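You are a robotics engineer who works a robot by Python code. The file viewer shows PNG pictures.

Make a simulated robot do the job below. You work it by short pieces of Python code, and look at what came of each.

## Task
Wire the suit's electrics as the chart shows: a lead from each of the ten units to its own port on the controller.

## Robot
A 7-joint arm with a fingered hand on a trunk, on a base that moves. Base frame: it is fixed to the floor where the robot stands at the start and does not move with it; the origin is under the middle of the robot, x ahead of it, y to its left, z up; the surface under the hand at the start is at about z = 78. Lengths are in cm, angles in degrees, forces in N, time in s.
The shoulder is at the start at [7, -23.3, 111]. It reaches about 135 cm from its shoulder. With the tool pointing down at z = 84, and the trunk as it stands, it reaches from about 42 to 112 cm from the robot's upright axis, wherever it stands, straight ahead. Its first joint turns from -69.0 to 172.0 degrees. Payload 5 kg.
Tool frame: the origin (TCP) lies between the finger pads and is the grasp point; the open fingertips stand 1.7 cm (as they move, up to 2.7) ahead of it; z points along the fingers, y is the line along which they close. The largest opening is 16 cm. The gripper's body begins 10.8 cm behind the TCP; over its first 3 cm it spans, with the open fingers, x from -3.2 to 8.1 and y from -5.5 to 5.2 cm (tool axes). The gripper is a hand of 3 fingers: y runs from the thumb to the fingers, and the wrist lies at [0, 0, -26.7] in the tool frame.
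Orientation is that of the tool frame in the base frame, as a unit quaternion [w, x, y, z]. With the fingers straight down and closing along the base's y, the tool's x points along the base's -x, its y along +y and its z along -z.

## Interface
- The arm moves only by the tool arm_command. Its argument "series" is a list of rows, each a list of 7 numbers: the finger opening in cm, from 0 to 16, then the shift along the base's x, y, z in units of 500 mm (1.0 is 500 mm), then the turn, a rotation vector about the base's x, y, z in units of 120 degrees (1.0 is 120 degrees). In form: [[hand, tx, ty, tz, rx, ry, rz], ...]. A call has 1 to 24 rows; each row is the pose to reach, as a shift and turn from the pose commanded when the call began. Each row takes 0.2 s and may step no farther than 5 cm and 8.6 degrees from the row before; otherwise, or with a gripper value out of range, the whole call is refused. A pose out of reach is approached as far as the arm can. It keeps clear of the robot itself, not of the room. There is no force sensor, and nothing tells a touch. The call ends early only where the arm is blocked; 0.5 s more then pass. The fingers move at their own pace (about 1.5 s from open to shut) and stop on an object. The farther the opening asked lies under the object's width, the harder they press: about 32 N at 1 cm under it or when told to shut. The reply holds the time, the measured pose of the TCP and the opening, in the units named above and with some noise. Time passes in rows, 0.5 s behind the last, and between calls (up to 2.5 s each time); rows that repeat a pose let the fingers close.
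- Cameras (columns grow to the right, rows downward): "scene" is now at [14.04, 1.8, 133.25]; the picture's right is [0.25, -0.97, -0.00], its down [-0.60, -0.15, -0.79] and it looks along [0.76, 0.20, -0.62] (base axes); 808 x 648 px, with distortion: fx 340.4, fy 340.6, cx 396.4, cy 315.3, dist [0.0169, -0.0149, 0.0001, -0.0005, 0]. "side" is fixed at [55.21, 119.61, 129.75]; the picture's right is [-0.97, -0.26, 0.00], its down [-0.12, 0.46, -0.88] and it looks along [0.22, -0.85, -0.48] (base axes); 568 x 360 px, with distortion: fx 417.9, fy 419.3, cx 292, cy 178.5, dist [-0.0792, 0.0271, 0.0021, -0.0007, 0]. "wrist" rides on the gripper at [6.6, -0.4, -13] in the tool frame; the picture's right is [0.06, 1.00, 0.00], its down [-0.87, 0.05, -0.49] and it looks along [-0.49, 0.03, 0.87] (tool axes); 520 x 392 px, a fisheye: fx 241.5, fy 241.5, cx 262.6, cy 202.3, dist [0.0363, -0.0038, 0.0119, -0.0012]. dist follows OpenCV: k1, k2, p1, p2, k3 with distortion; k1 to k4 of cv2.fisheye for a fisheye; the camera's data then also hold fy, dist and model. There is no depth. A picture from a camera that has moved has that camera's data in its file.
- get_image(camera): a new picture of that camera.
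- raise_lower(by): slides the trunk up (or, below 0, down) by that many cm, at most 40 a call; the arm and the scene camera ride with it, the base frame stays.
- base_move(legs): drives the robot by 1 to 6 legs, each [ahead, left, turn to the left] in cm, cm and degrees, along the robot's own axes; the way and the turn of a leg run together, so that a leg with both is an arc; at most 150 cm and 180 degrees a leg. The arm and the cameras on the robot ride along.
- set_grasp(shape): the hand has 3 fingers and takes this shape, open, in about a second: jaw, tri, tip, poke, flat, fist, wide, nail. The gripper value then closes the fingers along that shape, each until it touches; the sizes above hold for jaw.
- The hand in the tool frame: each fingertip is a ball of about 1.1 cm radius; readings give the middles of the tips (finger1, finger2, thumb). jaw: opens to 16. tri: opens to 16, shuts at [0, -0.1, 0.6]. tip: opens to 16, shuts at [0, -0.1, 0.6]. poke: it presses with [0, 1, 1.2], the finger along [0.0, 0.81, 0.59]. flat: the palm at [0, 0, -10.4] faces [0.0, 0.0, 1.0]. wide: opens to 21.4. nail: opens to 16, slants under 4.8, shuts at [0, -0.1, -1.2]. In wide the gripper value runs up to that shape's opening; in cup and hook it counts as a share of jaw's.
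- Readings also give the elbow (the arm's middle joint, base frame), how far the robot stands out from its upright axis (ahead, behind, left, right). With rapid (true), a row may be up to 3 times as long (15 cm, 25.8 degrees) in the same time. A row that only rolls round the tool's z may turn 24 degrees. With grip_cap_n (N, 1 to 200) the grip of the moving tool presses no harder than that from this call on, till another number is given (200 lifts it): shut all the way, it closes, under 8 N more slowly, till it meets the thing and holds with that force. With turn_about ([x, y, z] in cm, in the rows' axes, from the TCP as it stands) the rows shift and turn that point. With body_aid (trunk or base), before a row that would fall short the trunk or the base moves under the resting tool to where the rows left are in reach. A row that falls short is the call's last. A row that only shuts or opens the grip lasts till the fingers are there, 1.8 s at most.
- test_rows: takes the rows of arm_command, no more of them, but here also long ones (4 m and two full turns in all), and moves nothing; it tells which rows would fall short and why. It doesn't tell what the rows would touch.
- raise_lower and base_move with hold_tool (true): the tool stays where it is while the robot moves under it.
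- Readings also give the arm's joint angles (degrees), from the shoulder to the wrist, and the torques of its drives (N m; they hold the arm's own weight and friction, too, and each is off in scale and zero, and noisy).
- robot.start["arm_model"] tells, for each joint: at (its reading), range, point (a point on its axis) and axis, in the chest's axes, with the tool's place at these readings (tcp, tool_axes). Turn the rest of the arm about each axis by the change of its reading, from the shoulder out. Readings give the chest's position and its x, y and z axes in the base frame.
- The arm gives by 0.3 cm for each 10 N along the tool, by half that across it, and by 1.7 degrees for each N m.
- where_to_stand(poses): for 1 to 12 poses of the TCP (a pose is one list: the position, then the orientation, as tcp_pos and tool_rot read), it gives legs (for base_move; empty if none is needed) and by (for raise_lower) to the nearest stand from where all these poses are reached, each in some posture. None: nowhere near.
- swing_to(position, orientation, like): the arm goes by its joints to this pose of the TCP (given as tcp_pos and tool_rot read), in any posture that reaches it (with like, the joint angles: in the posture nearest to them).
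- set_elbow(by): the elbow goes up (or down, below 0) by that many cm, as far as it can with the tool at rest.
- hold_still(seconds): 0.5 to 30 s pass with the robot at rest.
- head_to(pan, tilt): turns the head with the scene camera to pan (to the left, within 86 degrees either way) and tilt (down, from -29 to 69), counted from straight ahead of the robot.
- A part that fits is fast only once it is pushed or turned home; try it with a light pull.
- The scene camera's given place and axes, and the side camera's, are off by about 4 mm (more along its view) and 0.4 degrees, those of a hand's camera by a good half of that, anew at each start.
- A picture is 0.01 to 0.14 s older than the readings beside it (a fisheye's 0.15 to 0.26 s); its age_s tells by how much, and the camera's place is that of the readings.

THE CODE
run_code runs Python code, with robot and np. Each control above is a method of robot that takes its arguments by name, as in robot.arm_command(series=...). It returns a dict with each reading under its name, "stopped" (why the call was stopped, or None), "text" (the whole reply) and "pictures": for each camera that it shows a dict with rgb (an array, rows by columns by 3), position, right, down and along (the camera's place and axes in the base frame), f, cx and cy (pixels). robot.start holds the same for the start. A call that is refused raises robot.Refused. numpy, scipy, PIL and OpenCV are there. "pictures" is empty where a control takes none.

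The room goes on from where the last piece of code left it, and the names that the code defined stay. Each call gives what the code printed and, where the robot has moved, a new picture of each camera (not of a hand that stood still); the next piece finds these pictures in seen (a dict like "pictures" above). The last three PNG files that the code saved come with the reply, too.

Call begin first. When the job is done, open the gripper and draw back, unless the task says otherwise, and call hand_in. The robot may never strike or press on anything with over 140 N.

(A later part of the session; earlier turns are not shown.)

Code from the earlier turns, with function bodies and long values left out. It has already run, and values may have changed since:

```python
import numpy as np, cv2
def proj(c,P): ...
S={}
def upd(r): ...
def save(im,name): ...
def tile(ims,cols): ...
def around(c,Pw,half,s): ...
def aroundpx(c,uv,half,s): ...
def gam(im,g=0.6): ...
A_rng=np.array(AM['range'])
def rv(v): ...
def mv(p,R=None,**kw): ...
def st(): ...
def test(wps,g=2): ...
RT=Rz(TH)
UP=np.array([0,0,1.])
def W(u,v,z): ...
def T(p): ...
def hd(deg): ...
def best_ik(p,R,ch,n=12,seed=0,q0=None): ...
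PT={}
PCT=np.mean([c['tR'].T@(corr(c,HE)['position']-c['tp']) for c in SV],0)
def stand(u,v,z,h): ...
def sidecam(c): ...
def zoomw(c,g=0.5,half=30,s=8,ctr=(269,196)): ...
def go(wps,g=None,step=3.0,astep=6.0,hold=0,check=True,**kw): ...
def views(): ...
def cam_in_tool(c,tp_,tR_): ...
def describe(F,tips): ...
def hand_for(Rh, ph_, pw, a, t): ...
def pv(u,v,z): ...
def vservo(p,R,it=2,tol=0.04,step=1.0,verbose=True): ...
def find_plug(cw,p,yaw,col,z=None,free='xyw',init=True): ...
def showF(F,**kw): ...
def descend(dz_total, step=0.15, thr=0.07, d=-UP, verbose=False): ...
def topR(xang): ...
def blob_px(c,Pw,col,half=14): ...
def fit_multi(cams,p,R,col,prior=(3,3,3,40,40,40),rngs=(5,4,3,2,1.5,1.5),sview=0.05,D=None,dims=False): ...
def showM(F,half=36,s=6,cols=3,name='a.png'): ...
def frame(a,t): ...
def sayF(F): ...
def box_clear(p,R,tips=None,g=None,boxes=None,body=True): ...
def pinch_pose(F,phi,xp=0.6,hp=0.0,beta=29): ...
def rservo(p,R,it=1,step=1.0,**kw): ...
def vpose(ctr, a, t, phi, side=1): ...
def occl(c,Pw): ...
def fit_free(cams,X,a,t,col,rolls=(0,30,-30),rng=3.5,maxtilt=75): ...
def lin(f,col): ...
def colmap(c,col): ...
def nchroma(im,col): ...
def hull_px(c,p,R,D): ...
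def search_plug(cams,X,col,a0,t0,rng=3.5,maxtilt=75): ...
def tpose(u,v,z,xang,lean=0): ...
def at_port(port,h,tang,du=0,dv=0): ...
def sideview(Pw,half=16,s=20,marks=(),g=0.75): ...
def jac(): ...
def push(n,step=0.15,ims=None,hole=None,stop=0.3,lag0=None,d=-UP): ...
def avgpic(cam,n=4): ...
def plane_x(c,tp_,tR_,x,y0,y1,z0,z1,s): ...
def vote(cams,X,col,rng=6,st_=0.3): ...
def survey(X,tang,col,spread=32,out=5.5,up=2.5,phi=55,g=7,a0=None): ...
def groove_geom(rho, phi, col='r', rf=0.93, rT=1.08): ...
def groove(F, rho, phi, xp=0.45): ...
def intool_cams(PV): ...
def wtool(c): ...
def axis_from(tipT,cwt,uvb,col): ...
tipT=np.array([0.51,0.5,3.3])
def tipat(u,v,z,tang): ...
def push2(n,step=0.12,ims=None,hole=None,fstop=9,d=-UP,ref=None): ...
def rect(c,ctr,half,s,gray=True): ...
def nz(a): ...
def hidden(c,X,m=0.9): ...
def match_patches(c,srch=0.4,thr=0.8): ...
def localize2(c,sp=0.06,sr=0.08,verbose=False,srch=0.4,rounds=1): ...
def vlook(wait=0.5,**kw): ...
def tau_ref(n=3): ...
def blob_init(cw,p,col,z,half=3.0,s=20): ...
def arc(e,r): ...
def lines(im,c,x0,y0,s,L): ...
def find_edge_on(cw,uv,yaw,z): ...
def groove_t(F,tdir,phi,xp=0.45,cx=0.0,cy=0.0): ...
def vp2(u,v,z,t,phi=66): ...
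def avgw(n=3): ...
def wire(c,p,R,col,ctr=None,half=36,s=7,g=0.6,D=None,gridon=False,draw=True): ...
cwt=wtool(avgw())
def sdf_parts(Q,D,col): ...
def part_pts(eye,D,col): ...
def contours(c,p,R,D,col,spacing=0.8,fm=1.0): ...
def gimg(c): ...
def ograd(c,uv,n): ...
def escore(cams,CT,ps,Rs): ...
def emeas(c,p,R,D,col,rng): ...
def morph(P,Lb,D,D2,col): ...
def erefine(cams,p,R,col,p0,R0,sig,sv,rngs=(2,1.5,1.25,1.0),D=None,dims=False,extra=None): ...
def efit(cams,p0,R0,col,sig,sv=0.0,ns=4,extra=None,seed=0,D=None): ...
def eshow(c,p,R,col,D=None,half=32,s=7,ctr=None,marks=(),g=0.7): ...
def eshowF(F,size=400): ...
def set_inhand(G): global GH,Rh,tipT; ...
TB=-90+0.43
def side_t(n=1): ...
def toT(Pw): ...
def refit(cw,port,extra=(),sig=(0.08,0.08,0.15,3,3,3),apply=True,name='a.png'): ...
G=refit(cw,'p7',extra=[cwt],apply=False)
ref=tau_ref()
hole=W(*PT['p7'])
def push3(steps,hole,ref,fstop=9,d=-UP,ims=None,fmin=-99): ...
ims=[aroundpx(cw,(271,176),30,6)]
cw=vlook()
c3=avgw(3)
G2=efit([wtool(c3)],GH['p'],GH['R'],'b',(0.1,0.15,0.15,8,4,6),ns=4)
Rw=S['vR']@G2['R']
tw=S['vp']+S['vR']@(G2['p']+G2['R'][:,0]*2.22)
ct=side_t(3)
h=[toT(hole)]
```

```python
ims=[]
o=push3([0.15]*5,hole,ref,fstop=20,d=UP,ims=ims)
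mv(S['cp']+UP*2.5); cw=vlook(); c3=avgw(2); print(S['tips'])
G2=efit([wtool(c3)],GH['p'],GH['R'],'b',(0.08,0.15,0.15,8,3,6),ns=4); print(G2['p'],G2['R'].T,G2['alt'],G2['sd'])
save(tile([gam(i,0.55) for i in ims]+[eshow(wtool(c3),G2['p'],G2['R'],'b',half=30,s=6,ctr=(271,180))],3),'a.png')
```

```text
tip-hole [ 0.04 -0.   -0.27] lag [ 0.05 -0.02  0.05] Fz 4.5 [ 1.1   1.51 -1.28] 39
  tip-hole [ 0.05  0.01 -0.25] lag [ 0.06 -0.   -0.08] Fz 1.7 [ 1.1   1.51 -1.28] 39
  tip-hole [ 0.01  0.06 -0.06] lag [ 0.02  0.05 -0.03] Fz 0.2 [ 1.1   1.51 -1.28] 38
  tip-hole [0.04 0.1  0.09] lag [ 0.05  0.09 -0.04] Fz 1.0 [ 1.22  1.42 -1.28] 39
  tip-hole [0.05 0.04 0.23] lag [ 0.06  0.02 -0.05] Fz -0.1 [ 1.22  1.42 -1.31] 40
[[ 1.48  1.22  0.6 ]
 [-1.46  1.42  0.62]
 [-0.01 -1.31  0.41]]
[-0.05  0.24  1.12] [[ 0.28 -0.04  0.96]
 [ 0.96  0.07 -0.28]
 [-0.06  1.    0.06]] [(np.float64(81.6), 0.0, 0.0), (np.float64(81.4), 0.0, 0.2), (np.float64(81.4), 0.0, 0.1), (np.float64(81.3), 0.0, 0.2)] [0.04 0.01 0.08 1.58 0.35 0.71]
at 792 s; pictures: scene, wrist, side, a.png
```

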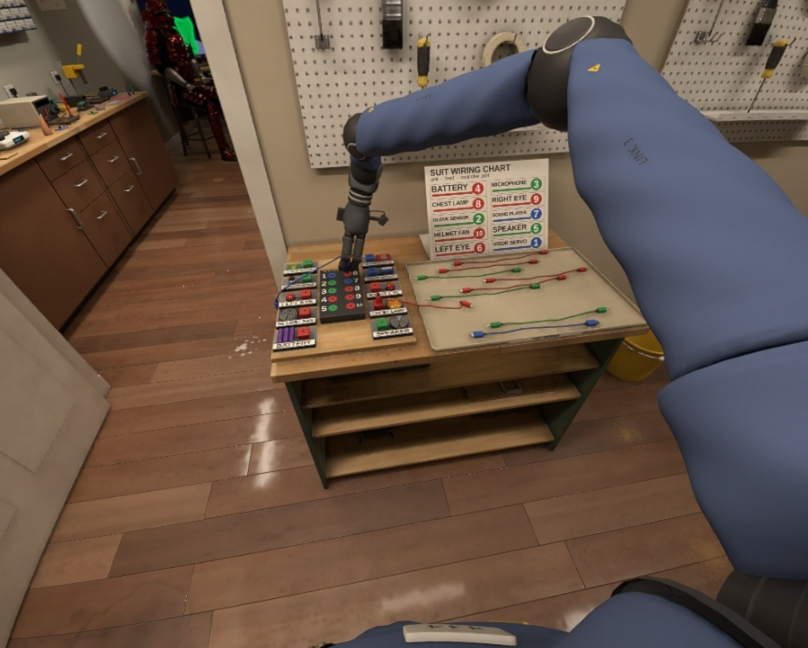

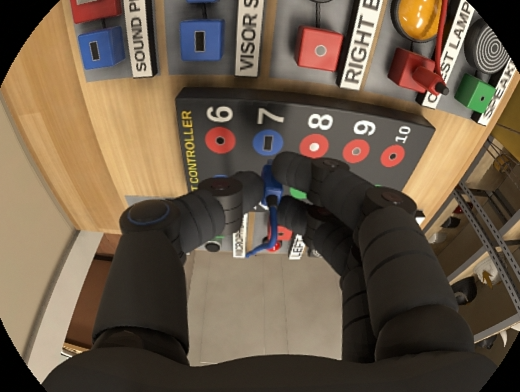

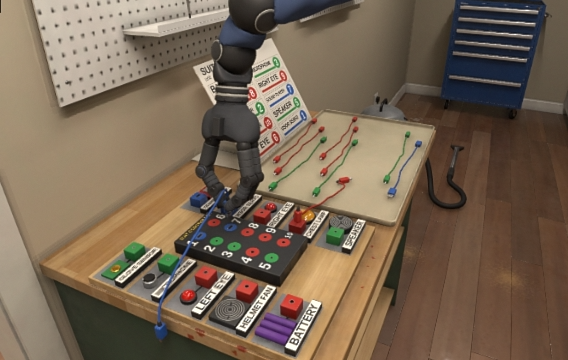

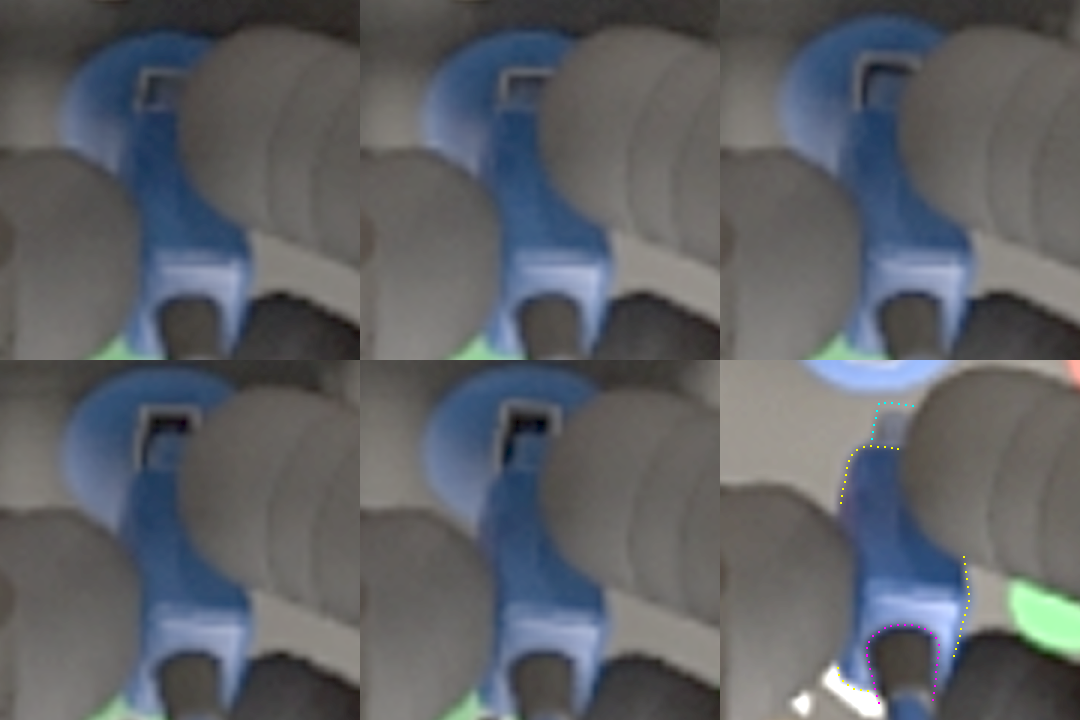

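```python
tip_old=tipT.copy(); G3=dict(G2); set_inhand(G3)
r_=(tipT-PCT)/np.linalg.norm(tipT-PCT); tipT=tipT+r_*(tip_old[2]-tipT[2])/r_[2]; print(tipT)
cw=vservo(*at_port('p7',0.3,TB,du=0.75),it=1)
ref=tau_ref(); ims=[]
o=push3([0.15,0.12,0.12,0.12,0.12,0.12],hole,ref,fstop=2.8,ims=ims); ims.append(np.array(sideview(hole+UP,half=18,s=10)))
o=push3([0.12,0.12],hole,ref,fstop=20,d=UP)
save(gam(tile(ims[-4:],4),0.6),'a.png')
```

```text
tipT [0.57 0.16 3.25] axis [ 0.28 -0.04  0.96] t [ 0.96  0.07 -0.28]
[0.61 0.15 3.14]
  vservo [-0.09 -0.    0.02] [ 0.01  0.36 -0.01] 36
  vservo [-0.09 -0.    0.02] [ 0.01  0.36 -0.01] 35
  tip-hole [0.73 0.03 0.18] lag [-0.13  0.03  0.05] Fz -0.6 [ 1.22  1.42 -1.31] 38
  tip-hole [0.77 0.03 0.1 ] lag [-0.08  0.03  0.1 ] Fz -0.8 [ 1.22  1.42 -1.31] 36
  tip-hole [ 0.79 -0.03 -0.  ] lag [-0.06 -0.04  0.11] Fz 1.6 [ 1.22  1.42 -1.31] 36
  tip-hole [ 0.74 -0.   -0.04] lag [-0.12 -0.01  0.19] Fz 3.2 [ 1.22  1.42 -1.25] 37
  tip-hole [ 0.77  0.02 -0.02] lag [-0.08  0.02  0.09] Fz 1.8 [ 1.22  1.42 -1.25] 38
  tip-hole [ 0.78 -0.05  0.02] lag [-0.07 -0.05  0.02] Fz 0.7 [ 1.22  1.42 -1.31] 38
at 803 s; pictures: scene, wrist, side, a.png
```

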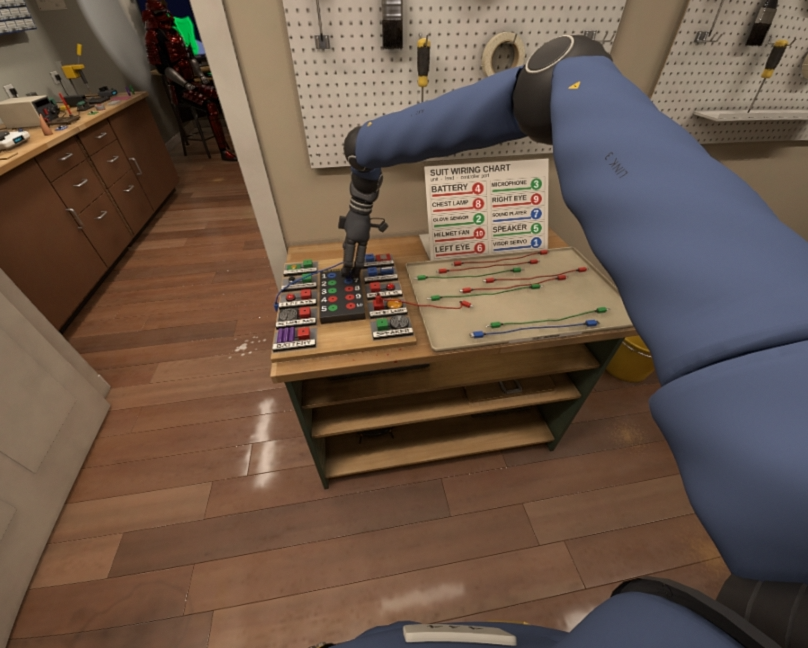

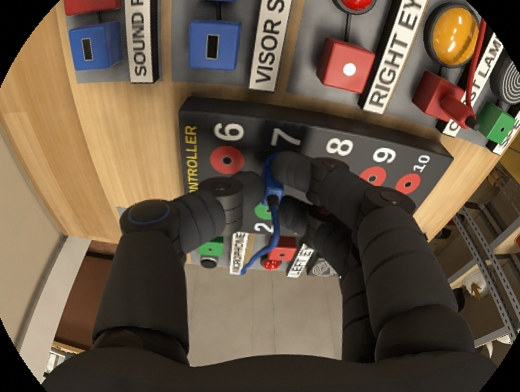

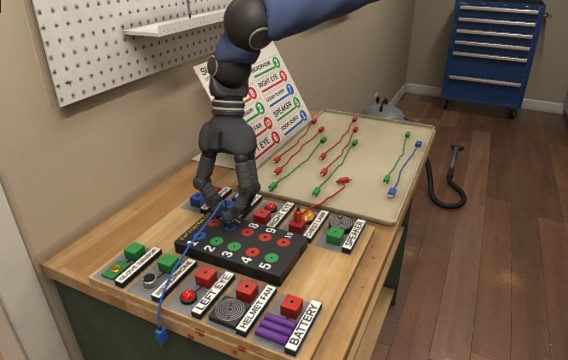

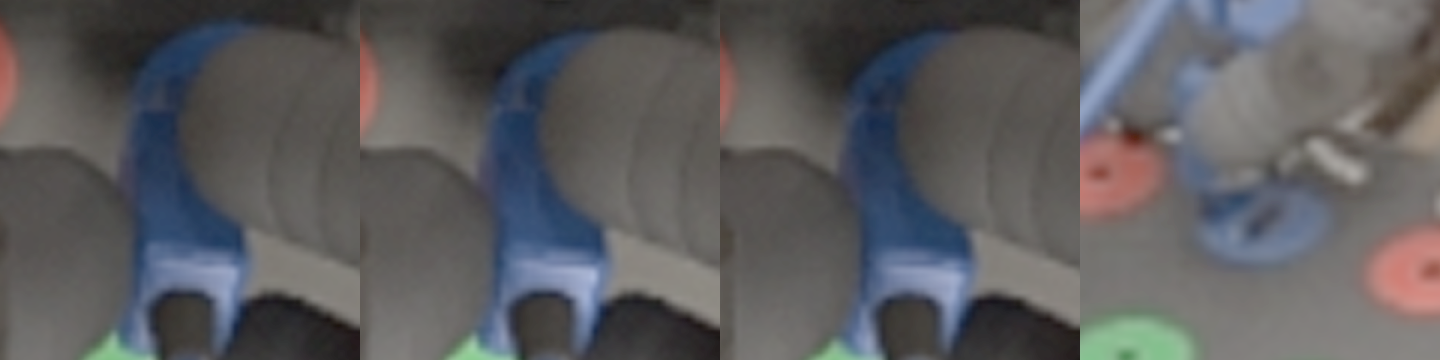

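```python
mv(S['cp']+UP*0.3)
cw=vservo(*at_port('p7',0.2,TB),it=2,tol=0.03)
ref=tau_ref(); ims=[aroundpx(cw,(271,176),30,6)]
o=push3([0.2,0.2,0.2,0.15,0.15,0.15,0.15,0.15],hole,ref,fstop=11,ims=ims); save(gam(tile(ims[-8:],4),0.55),'a.png')
```

```text
vservo [ 0.13  0.1  -0.03] [ 0.02  0.36 -0.01] 37
  vservo [-0.03 -0.01 -0.07] [ 0.01  0.37 -0.01] 42
  vservo [ 0.02 -0.01  0.04] [ 0.01  0.35 -0.02] 41
  tip-hole [ 0.04 -0.02 -0.04] lag [ 0.04 -0.03  0.  ] Fz 1.5 [ 1.22  1.42 -1.31] 40
  tip-hole [-0.05 -0.04 -0.12] lag [-0.04 -0.04  0.13] Fz 3.0 [ 1.    1.42 -1.2 ] 42
  tip-hole [-0.06 -0.06 -0.25] lag [-0.05 -0.06  0.2 ] Fz 5.2 [ 1.    1.42 -1.2 ] 41
  tip-hole [ 0.01 -0.08 -0.29] lag [ 0.02 -0.07  0.31] Fz 7.3 [ 1.    1.42 -1.2 ] 41
  tip-hole [ 0.03 -0.08 -0.32] lag [ 0.04 -0.07  0.42] Fz 9.5 [ 1.    1.42 -1.2 ] 42
  tip-hole [ 0.04 -0.09 -0.36] lag [ 0.05 -0.08  0.53] Fz 12.1 [ 0.89  1.42 -1.2 ] 40
at 815 s; pictures: scene, wrist, side, a.png
```

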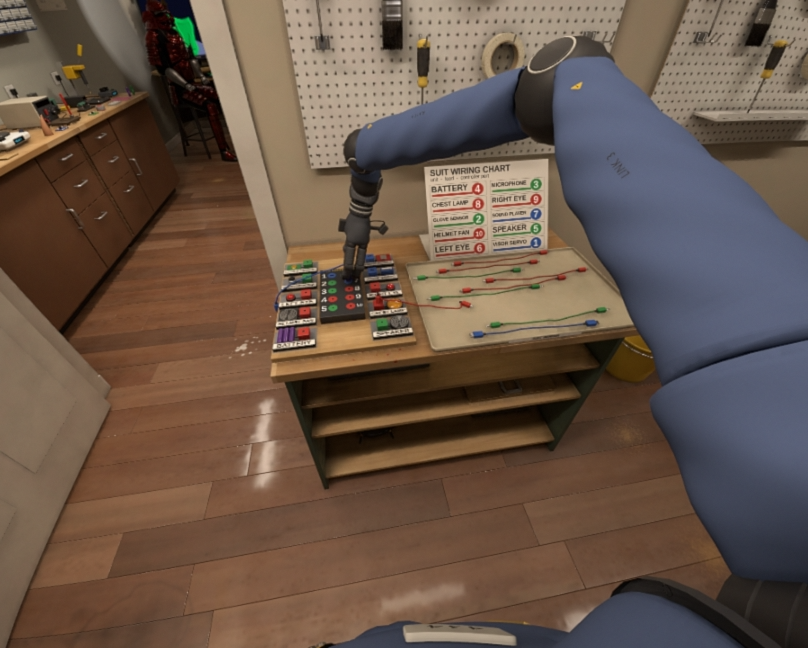

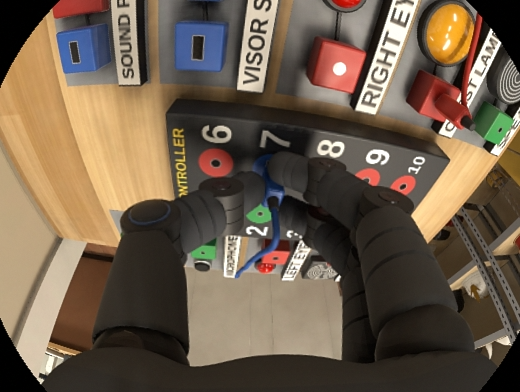

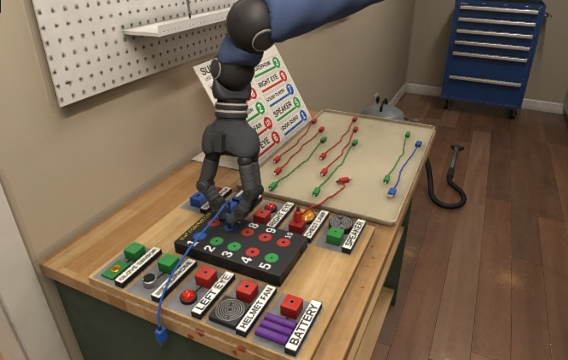

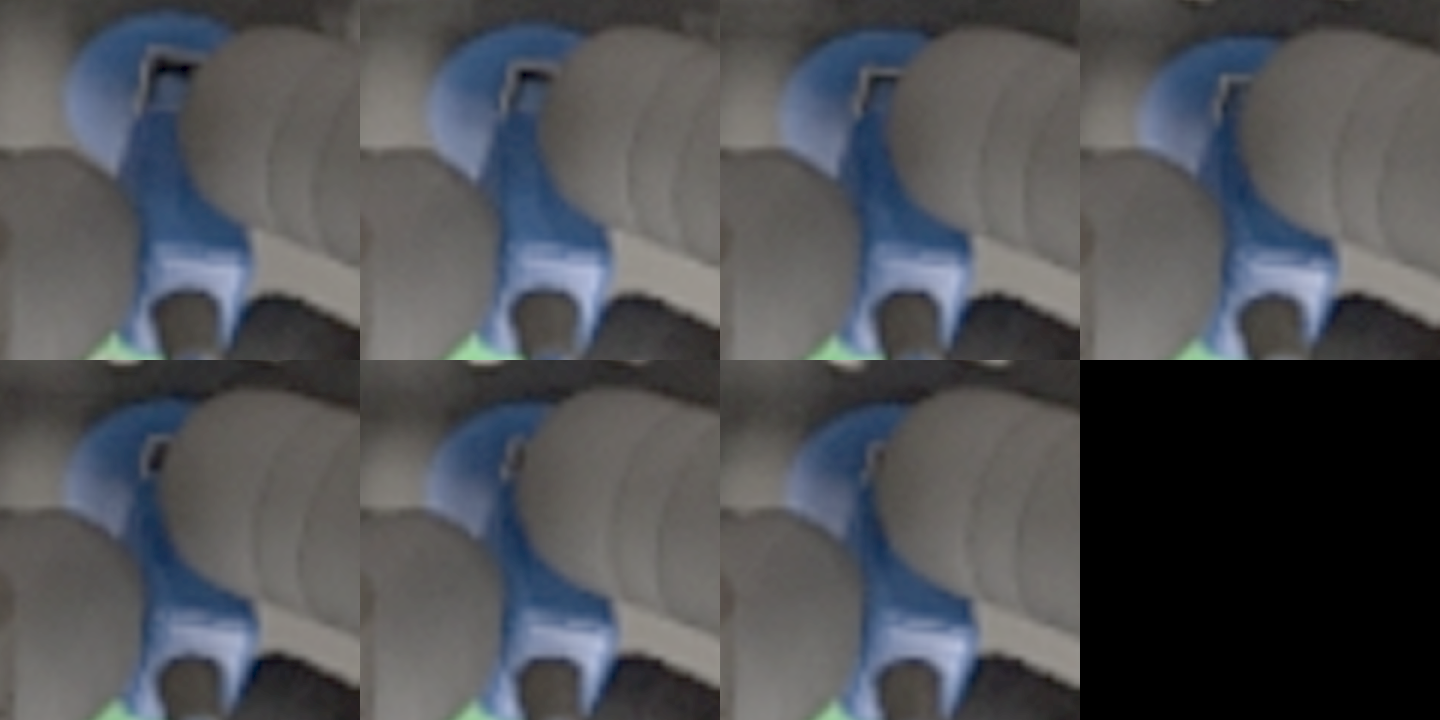

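```python
o=push3([0.25,0.2],hole,ref,fstop=20,d=UP)
_contours=contours
SKIP=set()
def contours(c,p,R,D,col,spacing=0.8,fm=1.0):
    P,N,Lb=_contours(c,p,R,D,col,spacing,fm)
    if 1 in SKIP: k=Lb!=1; P,N,Lb=P[k],N[k],Lb[k]
    return P,N,Lb
c3=avgw(3); SKIP={1}; tt=toT(hole-UP*0.22); print('hole in tool',tt)
ex=lambda p,R:(p+R[:,0]*2.22-tt)/np.array([0.05,0.04,0.08])
G4=efit([wtool(c3)],tt-GH['R'][:,0]*2.22,GH['R'],'b',(0.15,0.15,0.1,10,4,5),ns=4,extra=ex); SKIP=set()
print(G4['p'],G4['R'].T,G4['alt'],G4['sd']); print('world axes',T((S['vR']@G4['R']).T),S['tips'])
save(tile([eshow(wtool(c3),G4['p'],G4['R'],'b',half=32,s=9,ctr=(271,184),marks=[tt]),wire(c3,G2['p'],G2['R'],'b',ctr=(271,184),half=32,s=9,draw=False)],2),'a.png')
```

```text
tip-hole [ 0.   -0.09 -0.36] lag [ 0.01 -0.08  0.29] Fz 9.0 [ 0.89  1.42 -1.2 ] 41
  tip-hole [ 0.01 -0.1  -0.32] lag [ 0.02 -0.09  0.13] Fz 4.3 [ 0.89  1.42 -1.2 ] 40
hole in tool [0.49 0.16 3.08]
[-0.08  0.27  0.94] [[ 0.25 -0.05  0.97]
 [ 0.96  0.13 -0.24]
 [-0.11  0.99  0.08]] [(np.float64(61.6), 0.0, 0.0), (np.float64(61.6), 0.0, 0.0), (np.float64(61.6), 0.0, 0.0), (np.float64(61.6), 0.0, 0.0)] [0.03 0.01 0.05 1.53 0.44 0.81]
world axes [[ 0.02  0.03 -1.  ]
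 [-0.04 -1.   -0.03]
 [-1.    0.04 -0.02]] [[ 1.58  0.89  0.47]
 [-1.46  1.42  0.62]
 [-0.01 -1.2   0.37]]
at 819 s; pictures: scene, wrist, side, a.png
```

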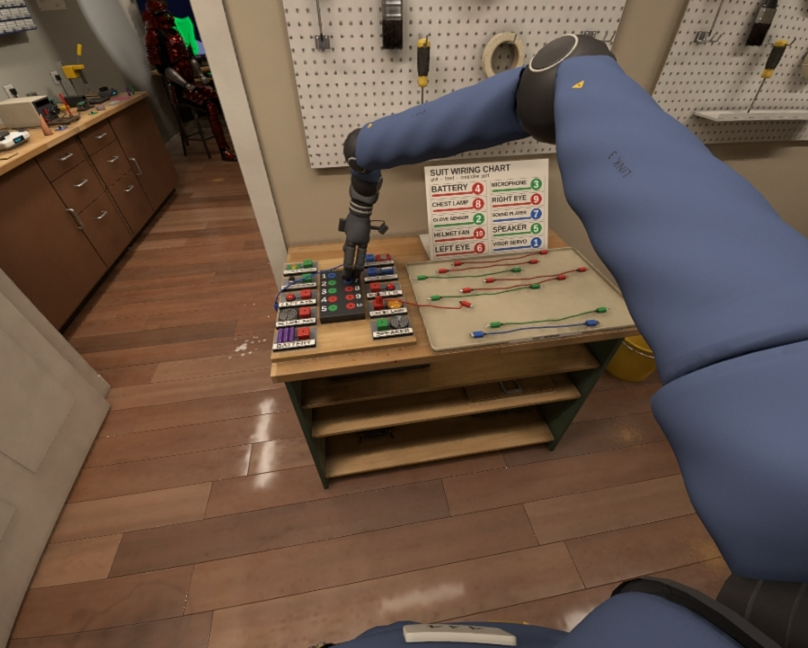

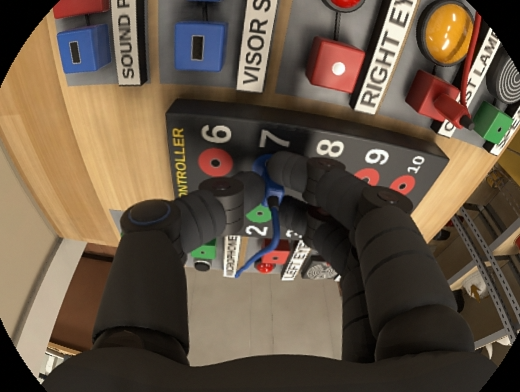

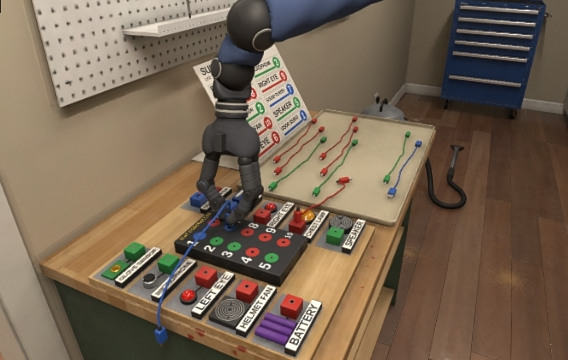

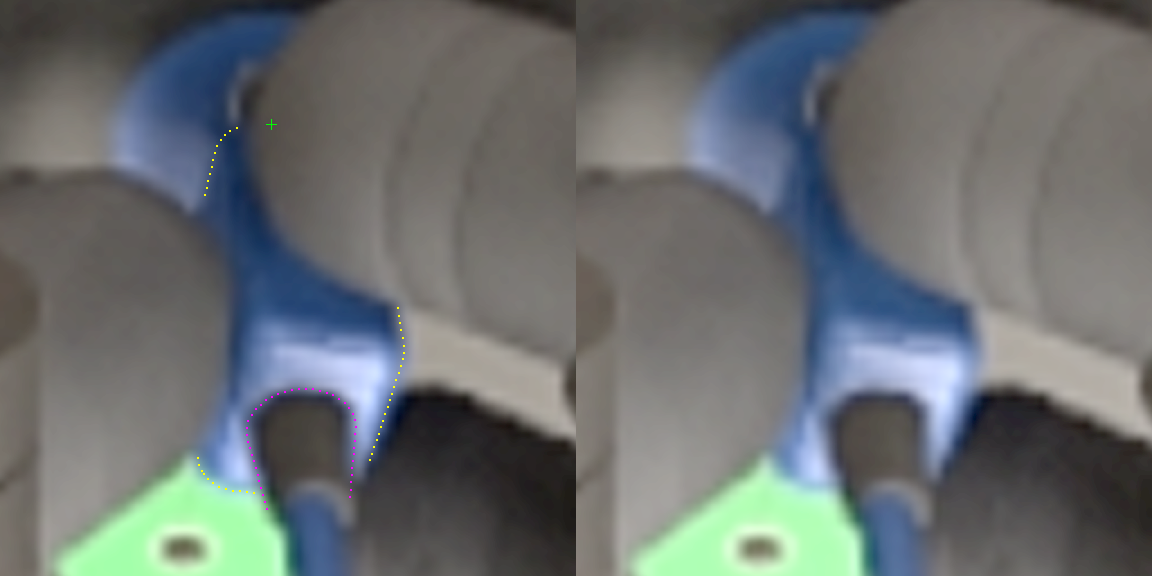

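```python
tipT=tt.copy()
def fz_now(ref,n=2):
    J=jac(); dt=tau_ref(n)-ref; return float(-(J[2]@dt)/(J[2]@J[2]))
def wig(base,rot=(0,0,0),sh=(0,0,0),ref=None,vis=False):
    p0,R0=base; Q=rv(RT@np.radians(rot)); piv=p0+R0@tipT
    mv(piv+Q@(p0-piv)+RT@np.array(sh,float),Q@R0,astep=2); f=fz_now(ref,1)
    s=''
    if vis: S['cw']=vlook(); s=T(S['vp']+S['vR']@tipT-hole)
    print('  rot',rot,'sh',sh,'Fz %.1f'%f,S['r']['fingertips'][0][1],S['r']['fingertips'][1][1],s); return f
mv(S['cp']-UP*0.05); base=(S['cp'].copy(),S['cR'].copy()); ims=[]
for rot,sh in [((0,0,3),(0,0.05,0)),((0,0,6),(0,0.1,0)),((0,0,3),(0,0.15,0)),((-2,1,3),(0,0.1,0)),((2,1,3),(0,0.1,0)),((0,3,3),(0,0.1,0)),((0,-2,3),(0,0.1,0)),((0,0,-2),(0,0.1,0)),((0,0,3),(0,0.1,0))]:
    f=wig(base,rot,sh,ref,True); ims.append(aroundpx(S['cw'],(271,176),30,5))
save(gam(tile(ims,5),0.55),'a.png')
```

```text
rot (0, 0, 3) sh (0, 0.05, 0) Fz 3.8 0.99 1.42 [ 0.02  0.01 -0.21]
  rot (0, 0, 6) sh (0, 0.1, 0) Fz 3.5 0.99 1.42 [-0.04  0.03 -0.23]
  rot (0, 0, 3) sh (0, 0.15, 0) Fz 5.2 0.85 1.42 [-0.06  0.02 -0.23]
  rot (-2, 1, 3) sh (0, 0.1, 0) Fz 3.9 0.97 1.42 [-0.07  0.03 -0.21]
  rot (2, 1, 3) sh (0, 0.1, 0) Fz 4.4 0.98 1.42 [-0.03  0.04 -0.2 ]
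  rot (0, 3, 3) sh (0, 0.1, 0) Fz 3.7 0.98 1.42 [-0.03  0.06 -0.23]
  rot (0, -2, 3) sh (0, 0.1, 0) Fz 4.7 1.01 1.42 [ 0.01  0.08 -0.24]
  rot (0, 0, -2) sh (0, 0.1, 0) Fz 3.5 1.01 1.42 [ 0.01  0.08 -0.22]
  rot (0, 0, 3) sh (0, 0.1, 0) Fz 4.8 0.93 1.42 [-0.03  0.08 -0.23]
at 836 s; pictures: scene, wrist, side, a.png
```

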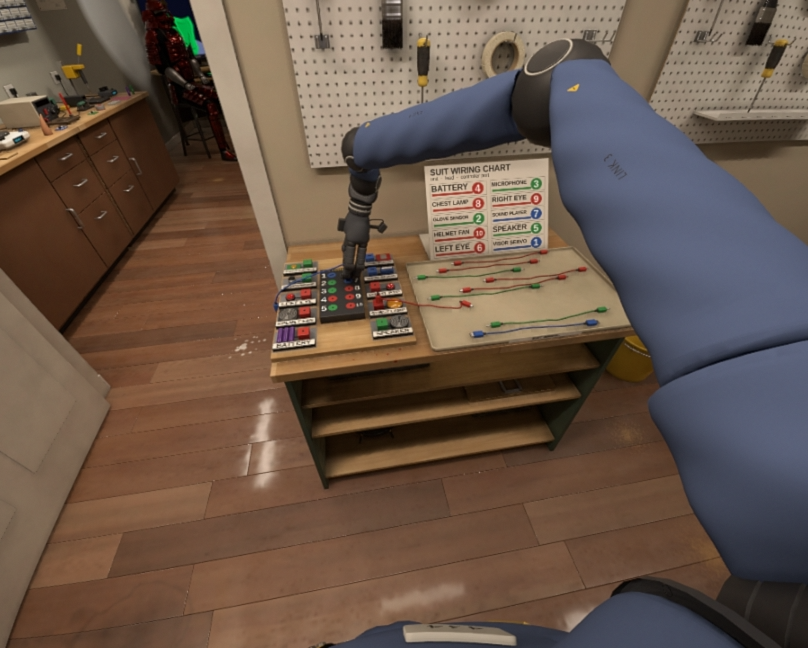

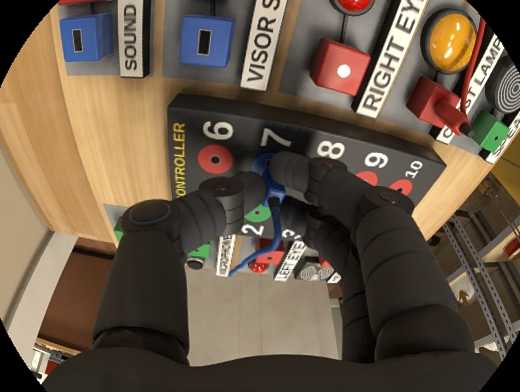

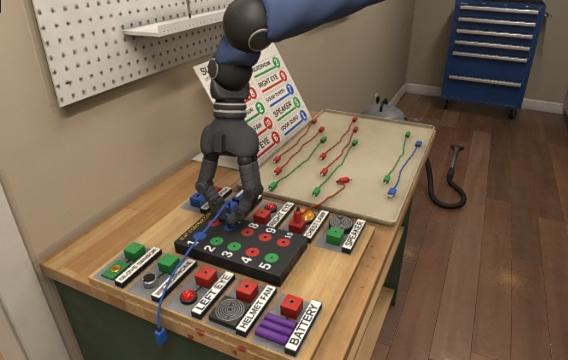

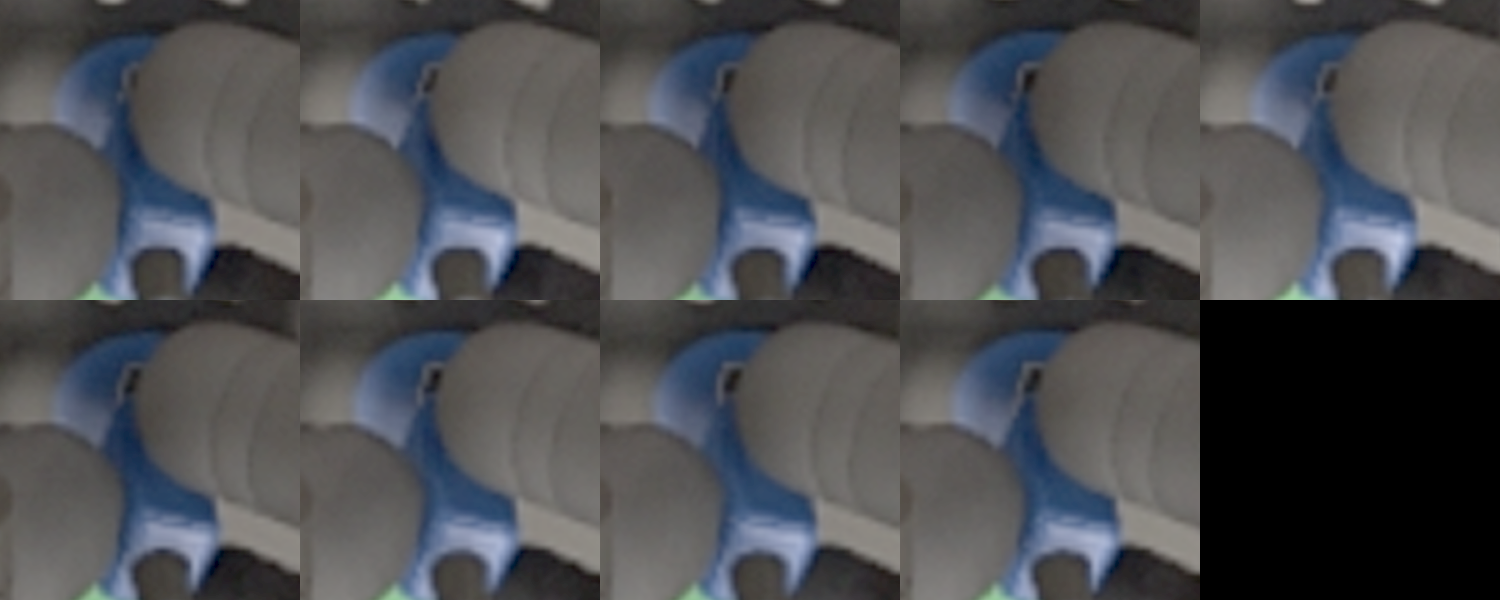

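```python
mv(S['cp']+hd(90)*(-0.03)); ims=[]
o=push3([0.2,0.2],hole,ref,fstop=11,ims=ims)
base=(S['cp'].copy(),S['cR'].copy())
for rot,sh in [((0,0,3),(0,0,0)),((0,0,-3),(0,0,0)),((-2,1,0),(0,0.05,0)),((1,-1,0),(0,0.05,0))]:
    f=wig(base,rot,sh,ref,True)
if f>7: o=push3([0.15,0.15,0.15],hole,ref,fstop=17,ims=ims)
save(gam(tile(ims,5),0.55),'a.png')
```

```text
tip-hole [ 0.01  0.06 -0.28] lag [ 0.03 -0.11  0.32] Fz 8.5 [ 1.03  1.42 -1.2 ] 39
  tip-hole [ 0.04  0.06 -0.33] lag [ 0.06 -0.1   0.47] Fz 11.4 [ 1.03  1.39 -1.2 ] 40
  rot (0, 0, 3) sh (0, 0, 0) Fz 10.2 1.03 1.39 [ 0.03  0.07 -0.41]
  rot (0, 0, -3) sh (0, 0, 0) Fz 9.5 0.88 1.4 [ 0.02  0.03 -0.42]
  rot (-2, 1, 0) sh (0, 0.05, 0) Fz 9.4 0.95 1.41 [ 0.04  0.01 -0.48]
  rot (1, -1, 0) sh (0, 0.05, 0) Fz 10.2 0.86 1.36 [ 0.03  0.05 -0.48]
  tip-hole [ 0.03  0.05 -0.46] lag [ 0.06 -0.16  0.49] Fz 11.8 [ 0.86  1.36 -1.2 ] 39
  tip-hole [ 0.04  0.16 -0.74] lag [ 0.07 -0.05  0.36] Fz 9.3 [ 0.95  1.36 -1.2 ] 33
  tip-hole [ 0.05  0.18 -0.76] lag [ 0.07 -0.04  0.49] Fz 10.6 [ 0.95  1.36 -1.2 ] 33
at 849 s; pictures: scene, wrist, side, a.png
```

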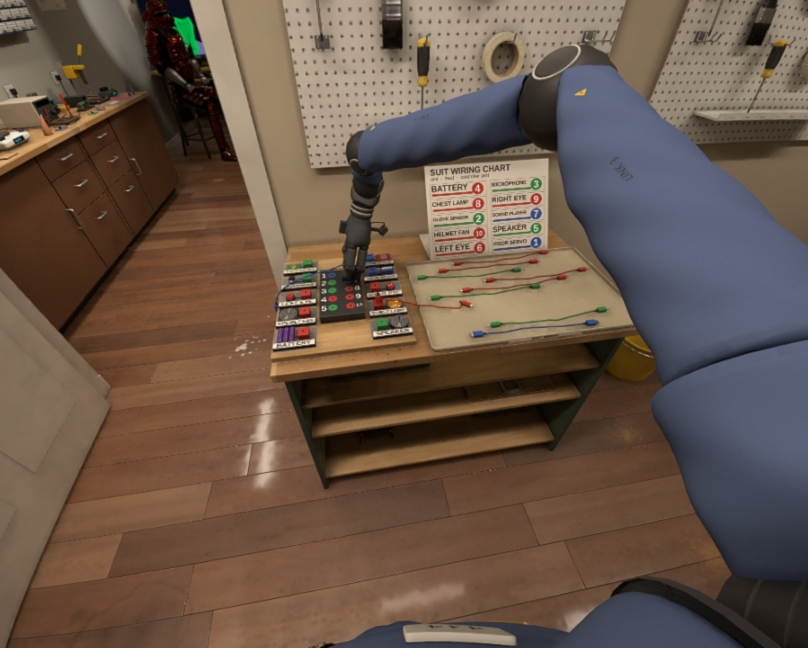

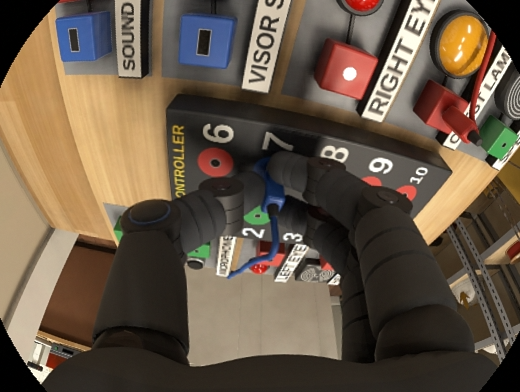

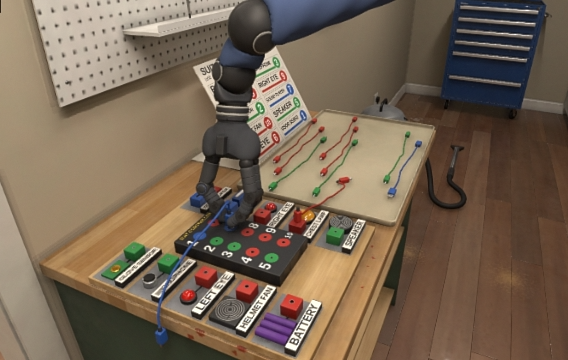

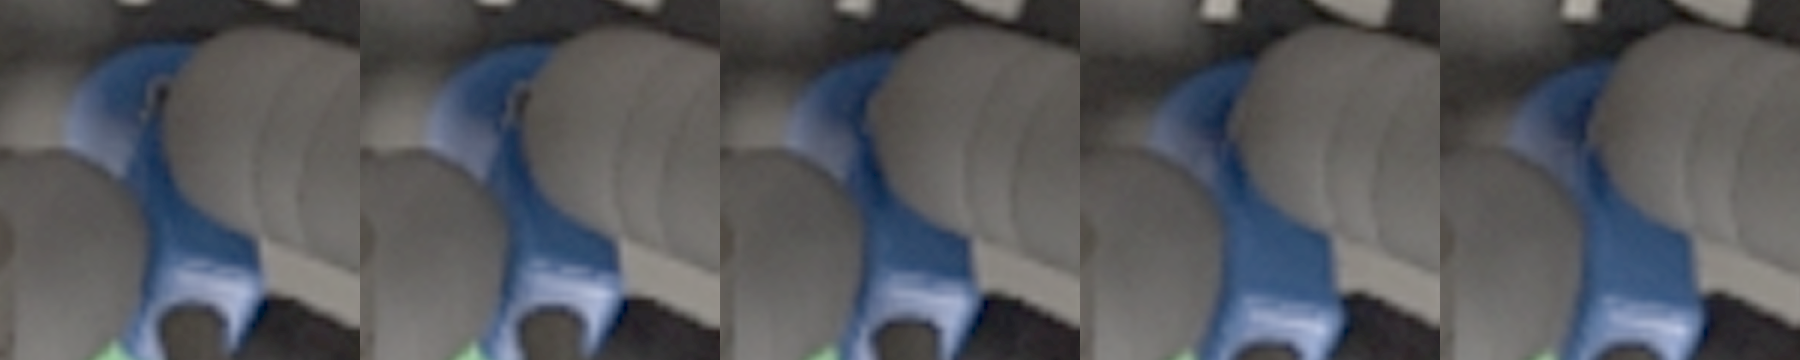

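```python
o=push3([0.3,0.25,0.2,0.2,0.2],hole,ref,fstop=20,d=UP)
mv(S['cp']+UP*4); cw=vlook(); c3=avgw(2); print(S['tips'])
G2=efit([wtool(c3)],G4['p']-G4['R'][:,0]*0.5,G4['R'],'b',(0.12,0.15,0.25,10,5,8),ns=5); print(G2['p'],G2['R'].T,G2['alt'],G2['sd'])
save(tile([eshow(wtool(c3),G2['p'],G2['R'],'b',half=32,s=9,ctr=(271,188)),wire(c3,G2['p'],G2['R'],'b',ctr=(271,188),half=32,s=9,draw=False),sideview(S['vp']+S['vR']@G2['p'],half=24,s=12)],3),'a.png')
```

```text
tip-hole [ 0.04  0.17 -0.73] lag [ 0.06 -0.04  0.22] Fz 5.8 [ 0.95  1.36 -1.2 ] 34
  tip-hole [ 0.02  0.17 -0.7 ] lag [ 0.04 -0.05  0.  ] Fz 2.5 [ 0.95  1.36 -1.2 ] 35
  tip-hole [-0.03  0.18 -0.57] lag [-0.01 -0.03 -0.07] Fz 0.0 [ 0.95  1.36 -1.2 ] 34
  tip-hole [-0.07  0.22 -0.35] lag [-0.04  0.01 -0.05] Fz 0.4 [ 0.95  1.36 -1.2 ] 36
  tip-hole [-0.04  0.25 -0.2 ] lag [-0.01  0.04 -0.1 ] Fz -0.1 [ 0.95  1.36 -1.2 ] 37
[[ 1.52  0.95  0.61]
 [-1.5   1.36  0.6 ]
 [-0.01 -1.2   0.37]]
[-0.25  0.31  0.53] [[ 0.26 -0.03  0.96]
 [ 0.94  0.23 -0.25]
 [-0.22  0.97  0.09]] [(np.float64(73.6), 0.0, 0.0), (np.float64(73.6), 0.0, 0.0), (np.float64(73.6), 0.0, 0.0), (np.float64(73.6), 0.0, 0.1), (np.float64(73.6), 0.0, 0.0)] [0.05 0.01 0.08 1.49 0.53 0.96]
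at 856 s; pictures: scene, wrist, side, a.png
```

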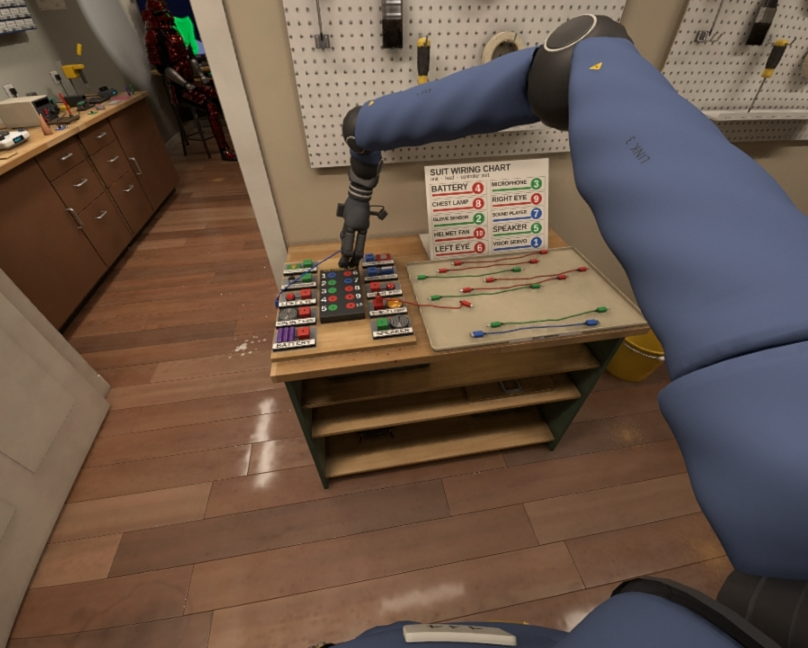

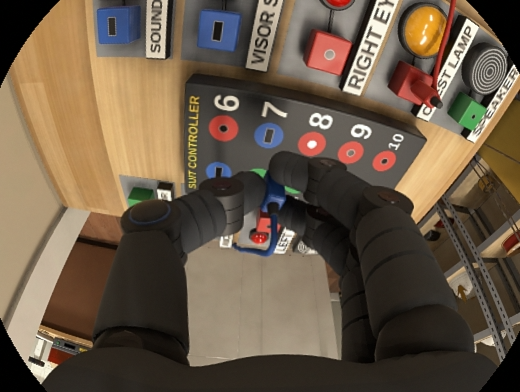

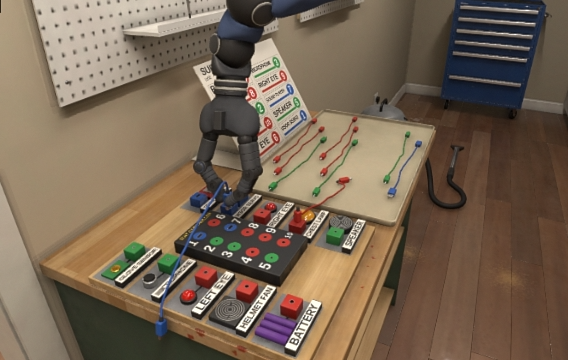

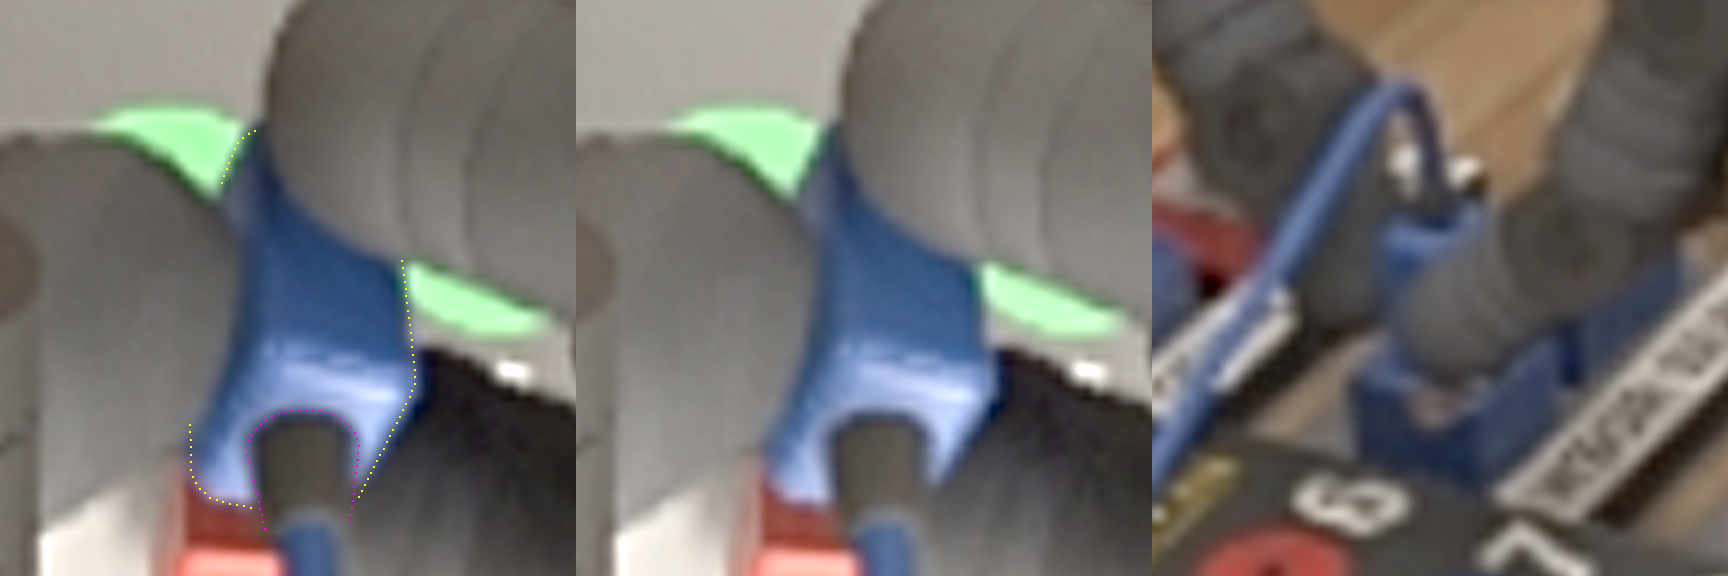

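```python
set_inhand(G2); print(A_rng.T,S['q'])
def plan_ok(wps):
    tx=test(wps,S['g']); return tx[:260]
wps=[tipat(73,78,96,TB),tipat(73,84,105,TB),tipat(73,84,111,TB),tipat(71,75,111,225),tipat(70,68,111,180),tipat(70,62,111,135),tipat(72,58,111,90.4),tipat(73,62,100,90.4),at_port('p7',2,90.4),at_port('p7',-1,90.4)]
print(plan_ok(wps))
for stn in [(-24.3,72.2,121,0),(-10,90,121,-20),(-5,105,121,-35),(5,115,121,-45),(15,125,121,-55)]:
    out=[]
    for p_,R_ in [at_port('p7',0,90.4),at_port('p7',0,TB),at_port('sound',0,TB),at_port('sound',0,90.4),vpose(W(73,94,75),-UP,hd(90),66),vpose(W(42,55,74),-UP,hd(180),66)]:
        b=best_ik(p_,R_,stand(*stn),n=5); out.append(None if b is None else round(float(b[0])))
    print(stn,out)
```

```text
tipT [0.33 0.24 2.67] axis [ 0.26 -0.03  0.96] t [ 0.94  0.23 -0.25]
[[ -66.  -23. -147.    2.  -84. -115. -172.]
 [ 170.  147.  147.  144.   84.  115.  172.]] [ 108.1   12.2 -126.2   65.5  -52.1   40.4  -35.3]
every row is in reach
fingertips at the last pose, as now bent (base frame): [[84.1, 60.4, 83.2], [84.7, 57.5, 84.0], [82.0, 58.8, 83.7]]
(-24.3, 72.2, 121, 0) [3, 22, 5, 12, None, 11]
(-10, 90, 121, -20) [5, 25, 5, 3, None, 11]
(-5, 105, 121, -35) [6, 21, None, 6, None, 20]
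(5, 115, 121, -45) [9, 19, None, 4, None, 22]
(15, 125, 121, -55) [10, 17, None, 6, None, 24]
at 856 s; pictures: scene, wrist, side
```

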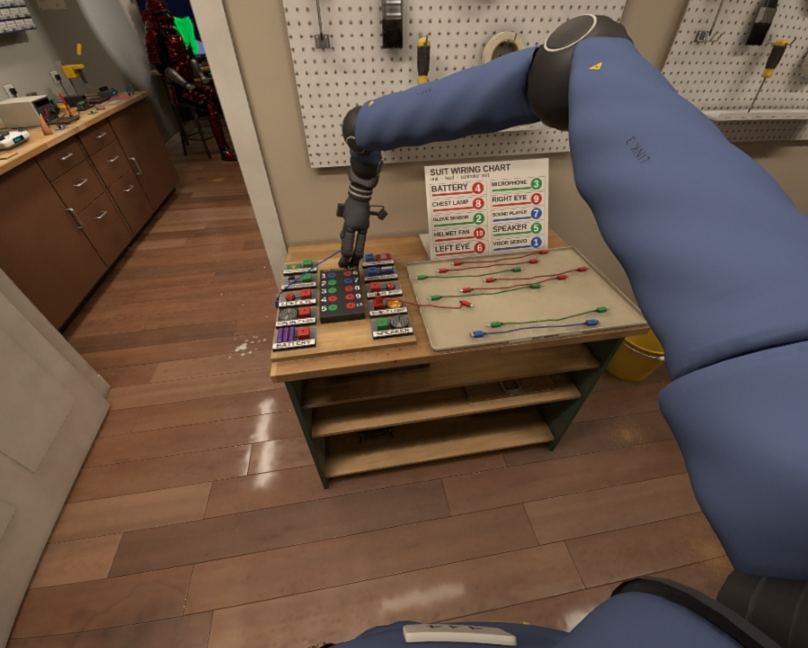

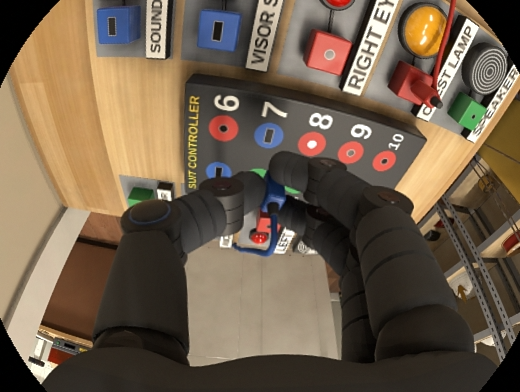

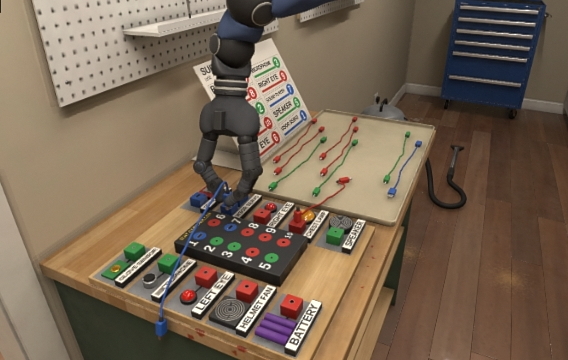

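```python
TA=90.43
wps=[tipat(73,78,96,TB),tipat(73,85,104,TB),tipat(73,86,110,TB),tipat(71,75,110,225),tipat(70,66,110,180),tipat(70,58,110,135),tipat(72,52,110,TA)]
go(wps,step=1.5,astep=4); upd(robot.hold_still(seconds=1)); cw,cs,cd=views(); X,s=vote([cs,cd],W(72,48,87),'b',rng=6); print(T(X),s,S['tips'][:,1]); c3=avgw(2); st()
G2=efit([wtool(c3)],G2['p'],G2['R'],'b',(0.08,0.1,0.15,6,4,5),ns=3); print(G2['p'],G2['R'].T,G2['alt'],G2['sd'])
save(tile([eshow(wtool(c3),G2['p'],G2['R'],'b',half=32,s=7,ctr=(271,188)),around(cd,X,22,10),around(cs,X,22,10)],3),'a.png')
```

```text
[71.31 48.49 89.4 ] -0.4562624394893646 [ 0.95  1.36 -1.17]
t 876.2 p [ 79.    39.74 112.69] err [-0.24 -0.02  0.04] [0.1  0.04 0.16] q [ 127.6   10.4 -135.3   69.2  -78.8   33.6  122.5] g 0.44
[-0.26  0.35  0.59] [[ 0.27  0.03  0.96]
 [ 0.92  0.3  -0.27]
 [-0.3   0.95  0.05]] [(np.float64(72.2), 0.0, 0.0), (np.float64(71.3), 0.0, 0.0), (np.float64(70.5), 0.0, 0.1)] [0.05 0.01 0.08 1.73 0.55 1.13]
at 876 s; pictures: scene, wrist, side, a.png
```

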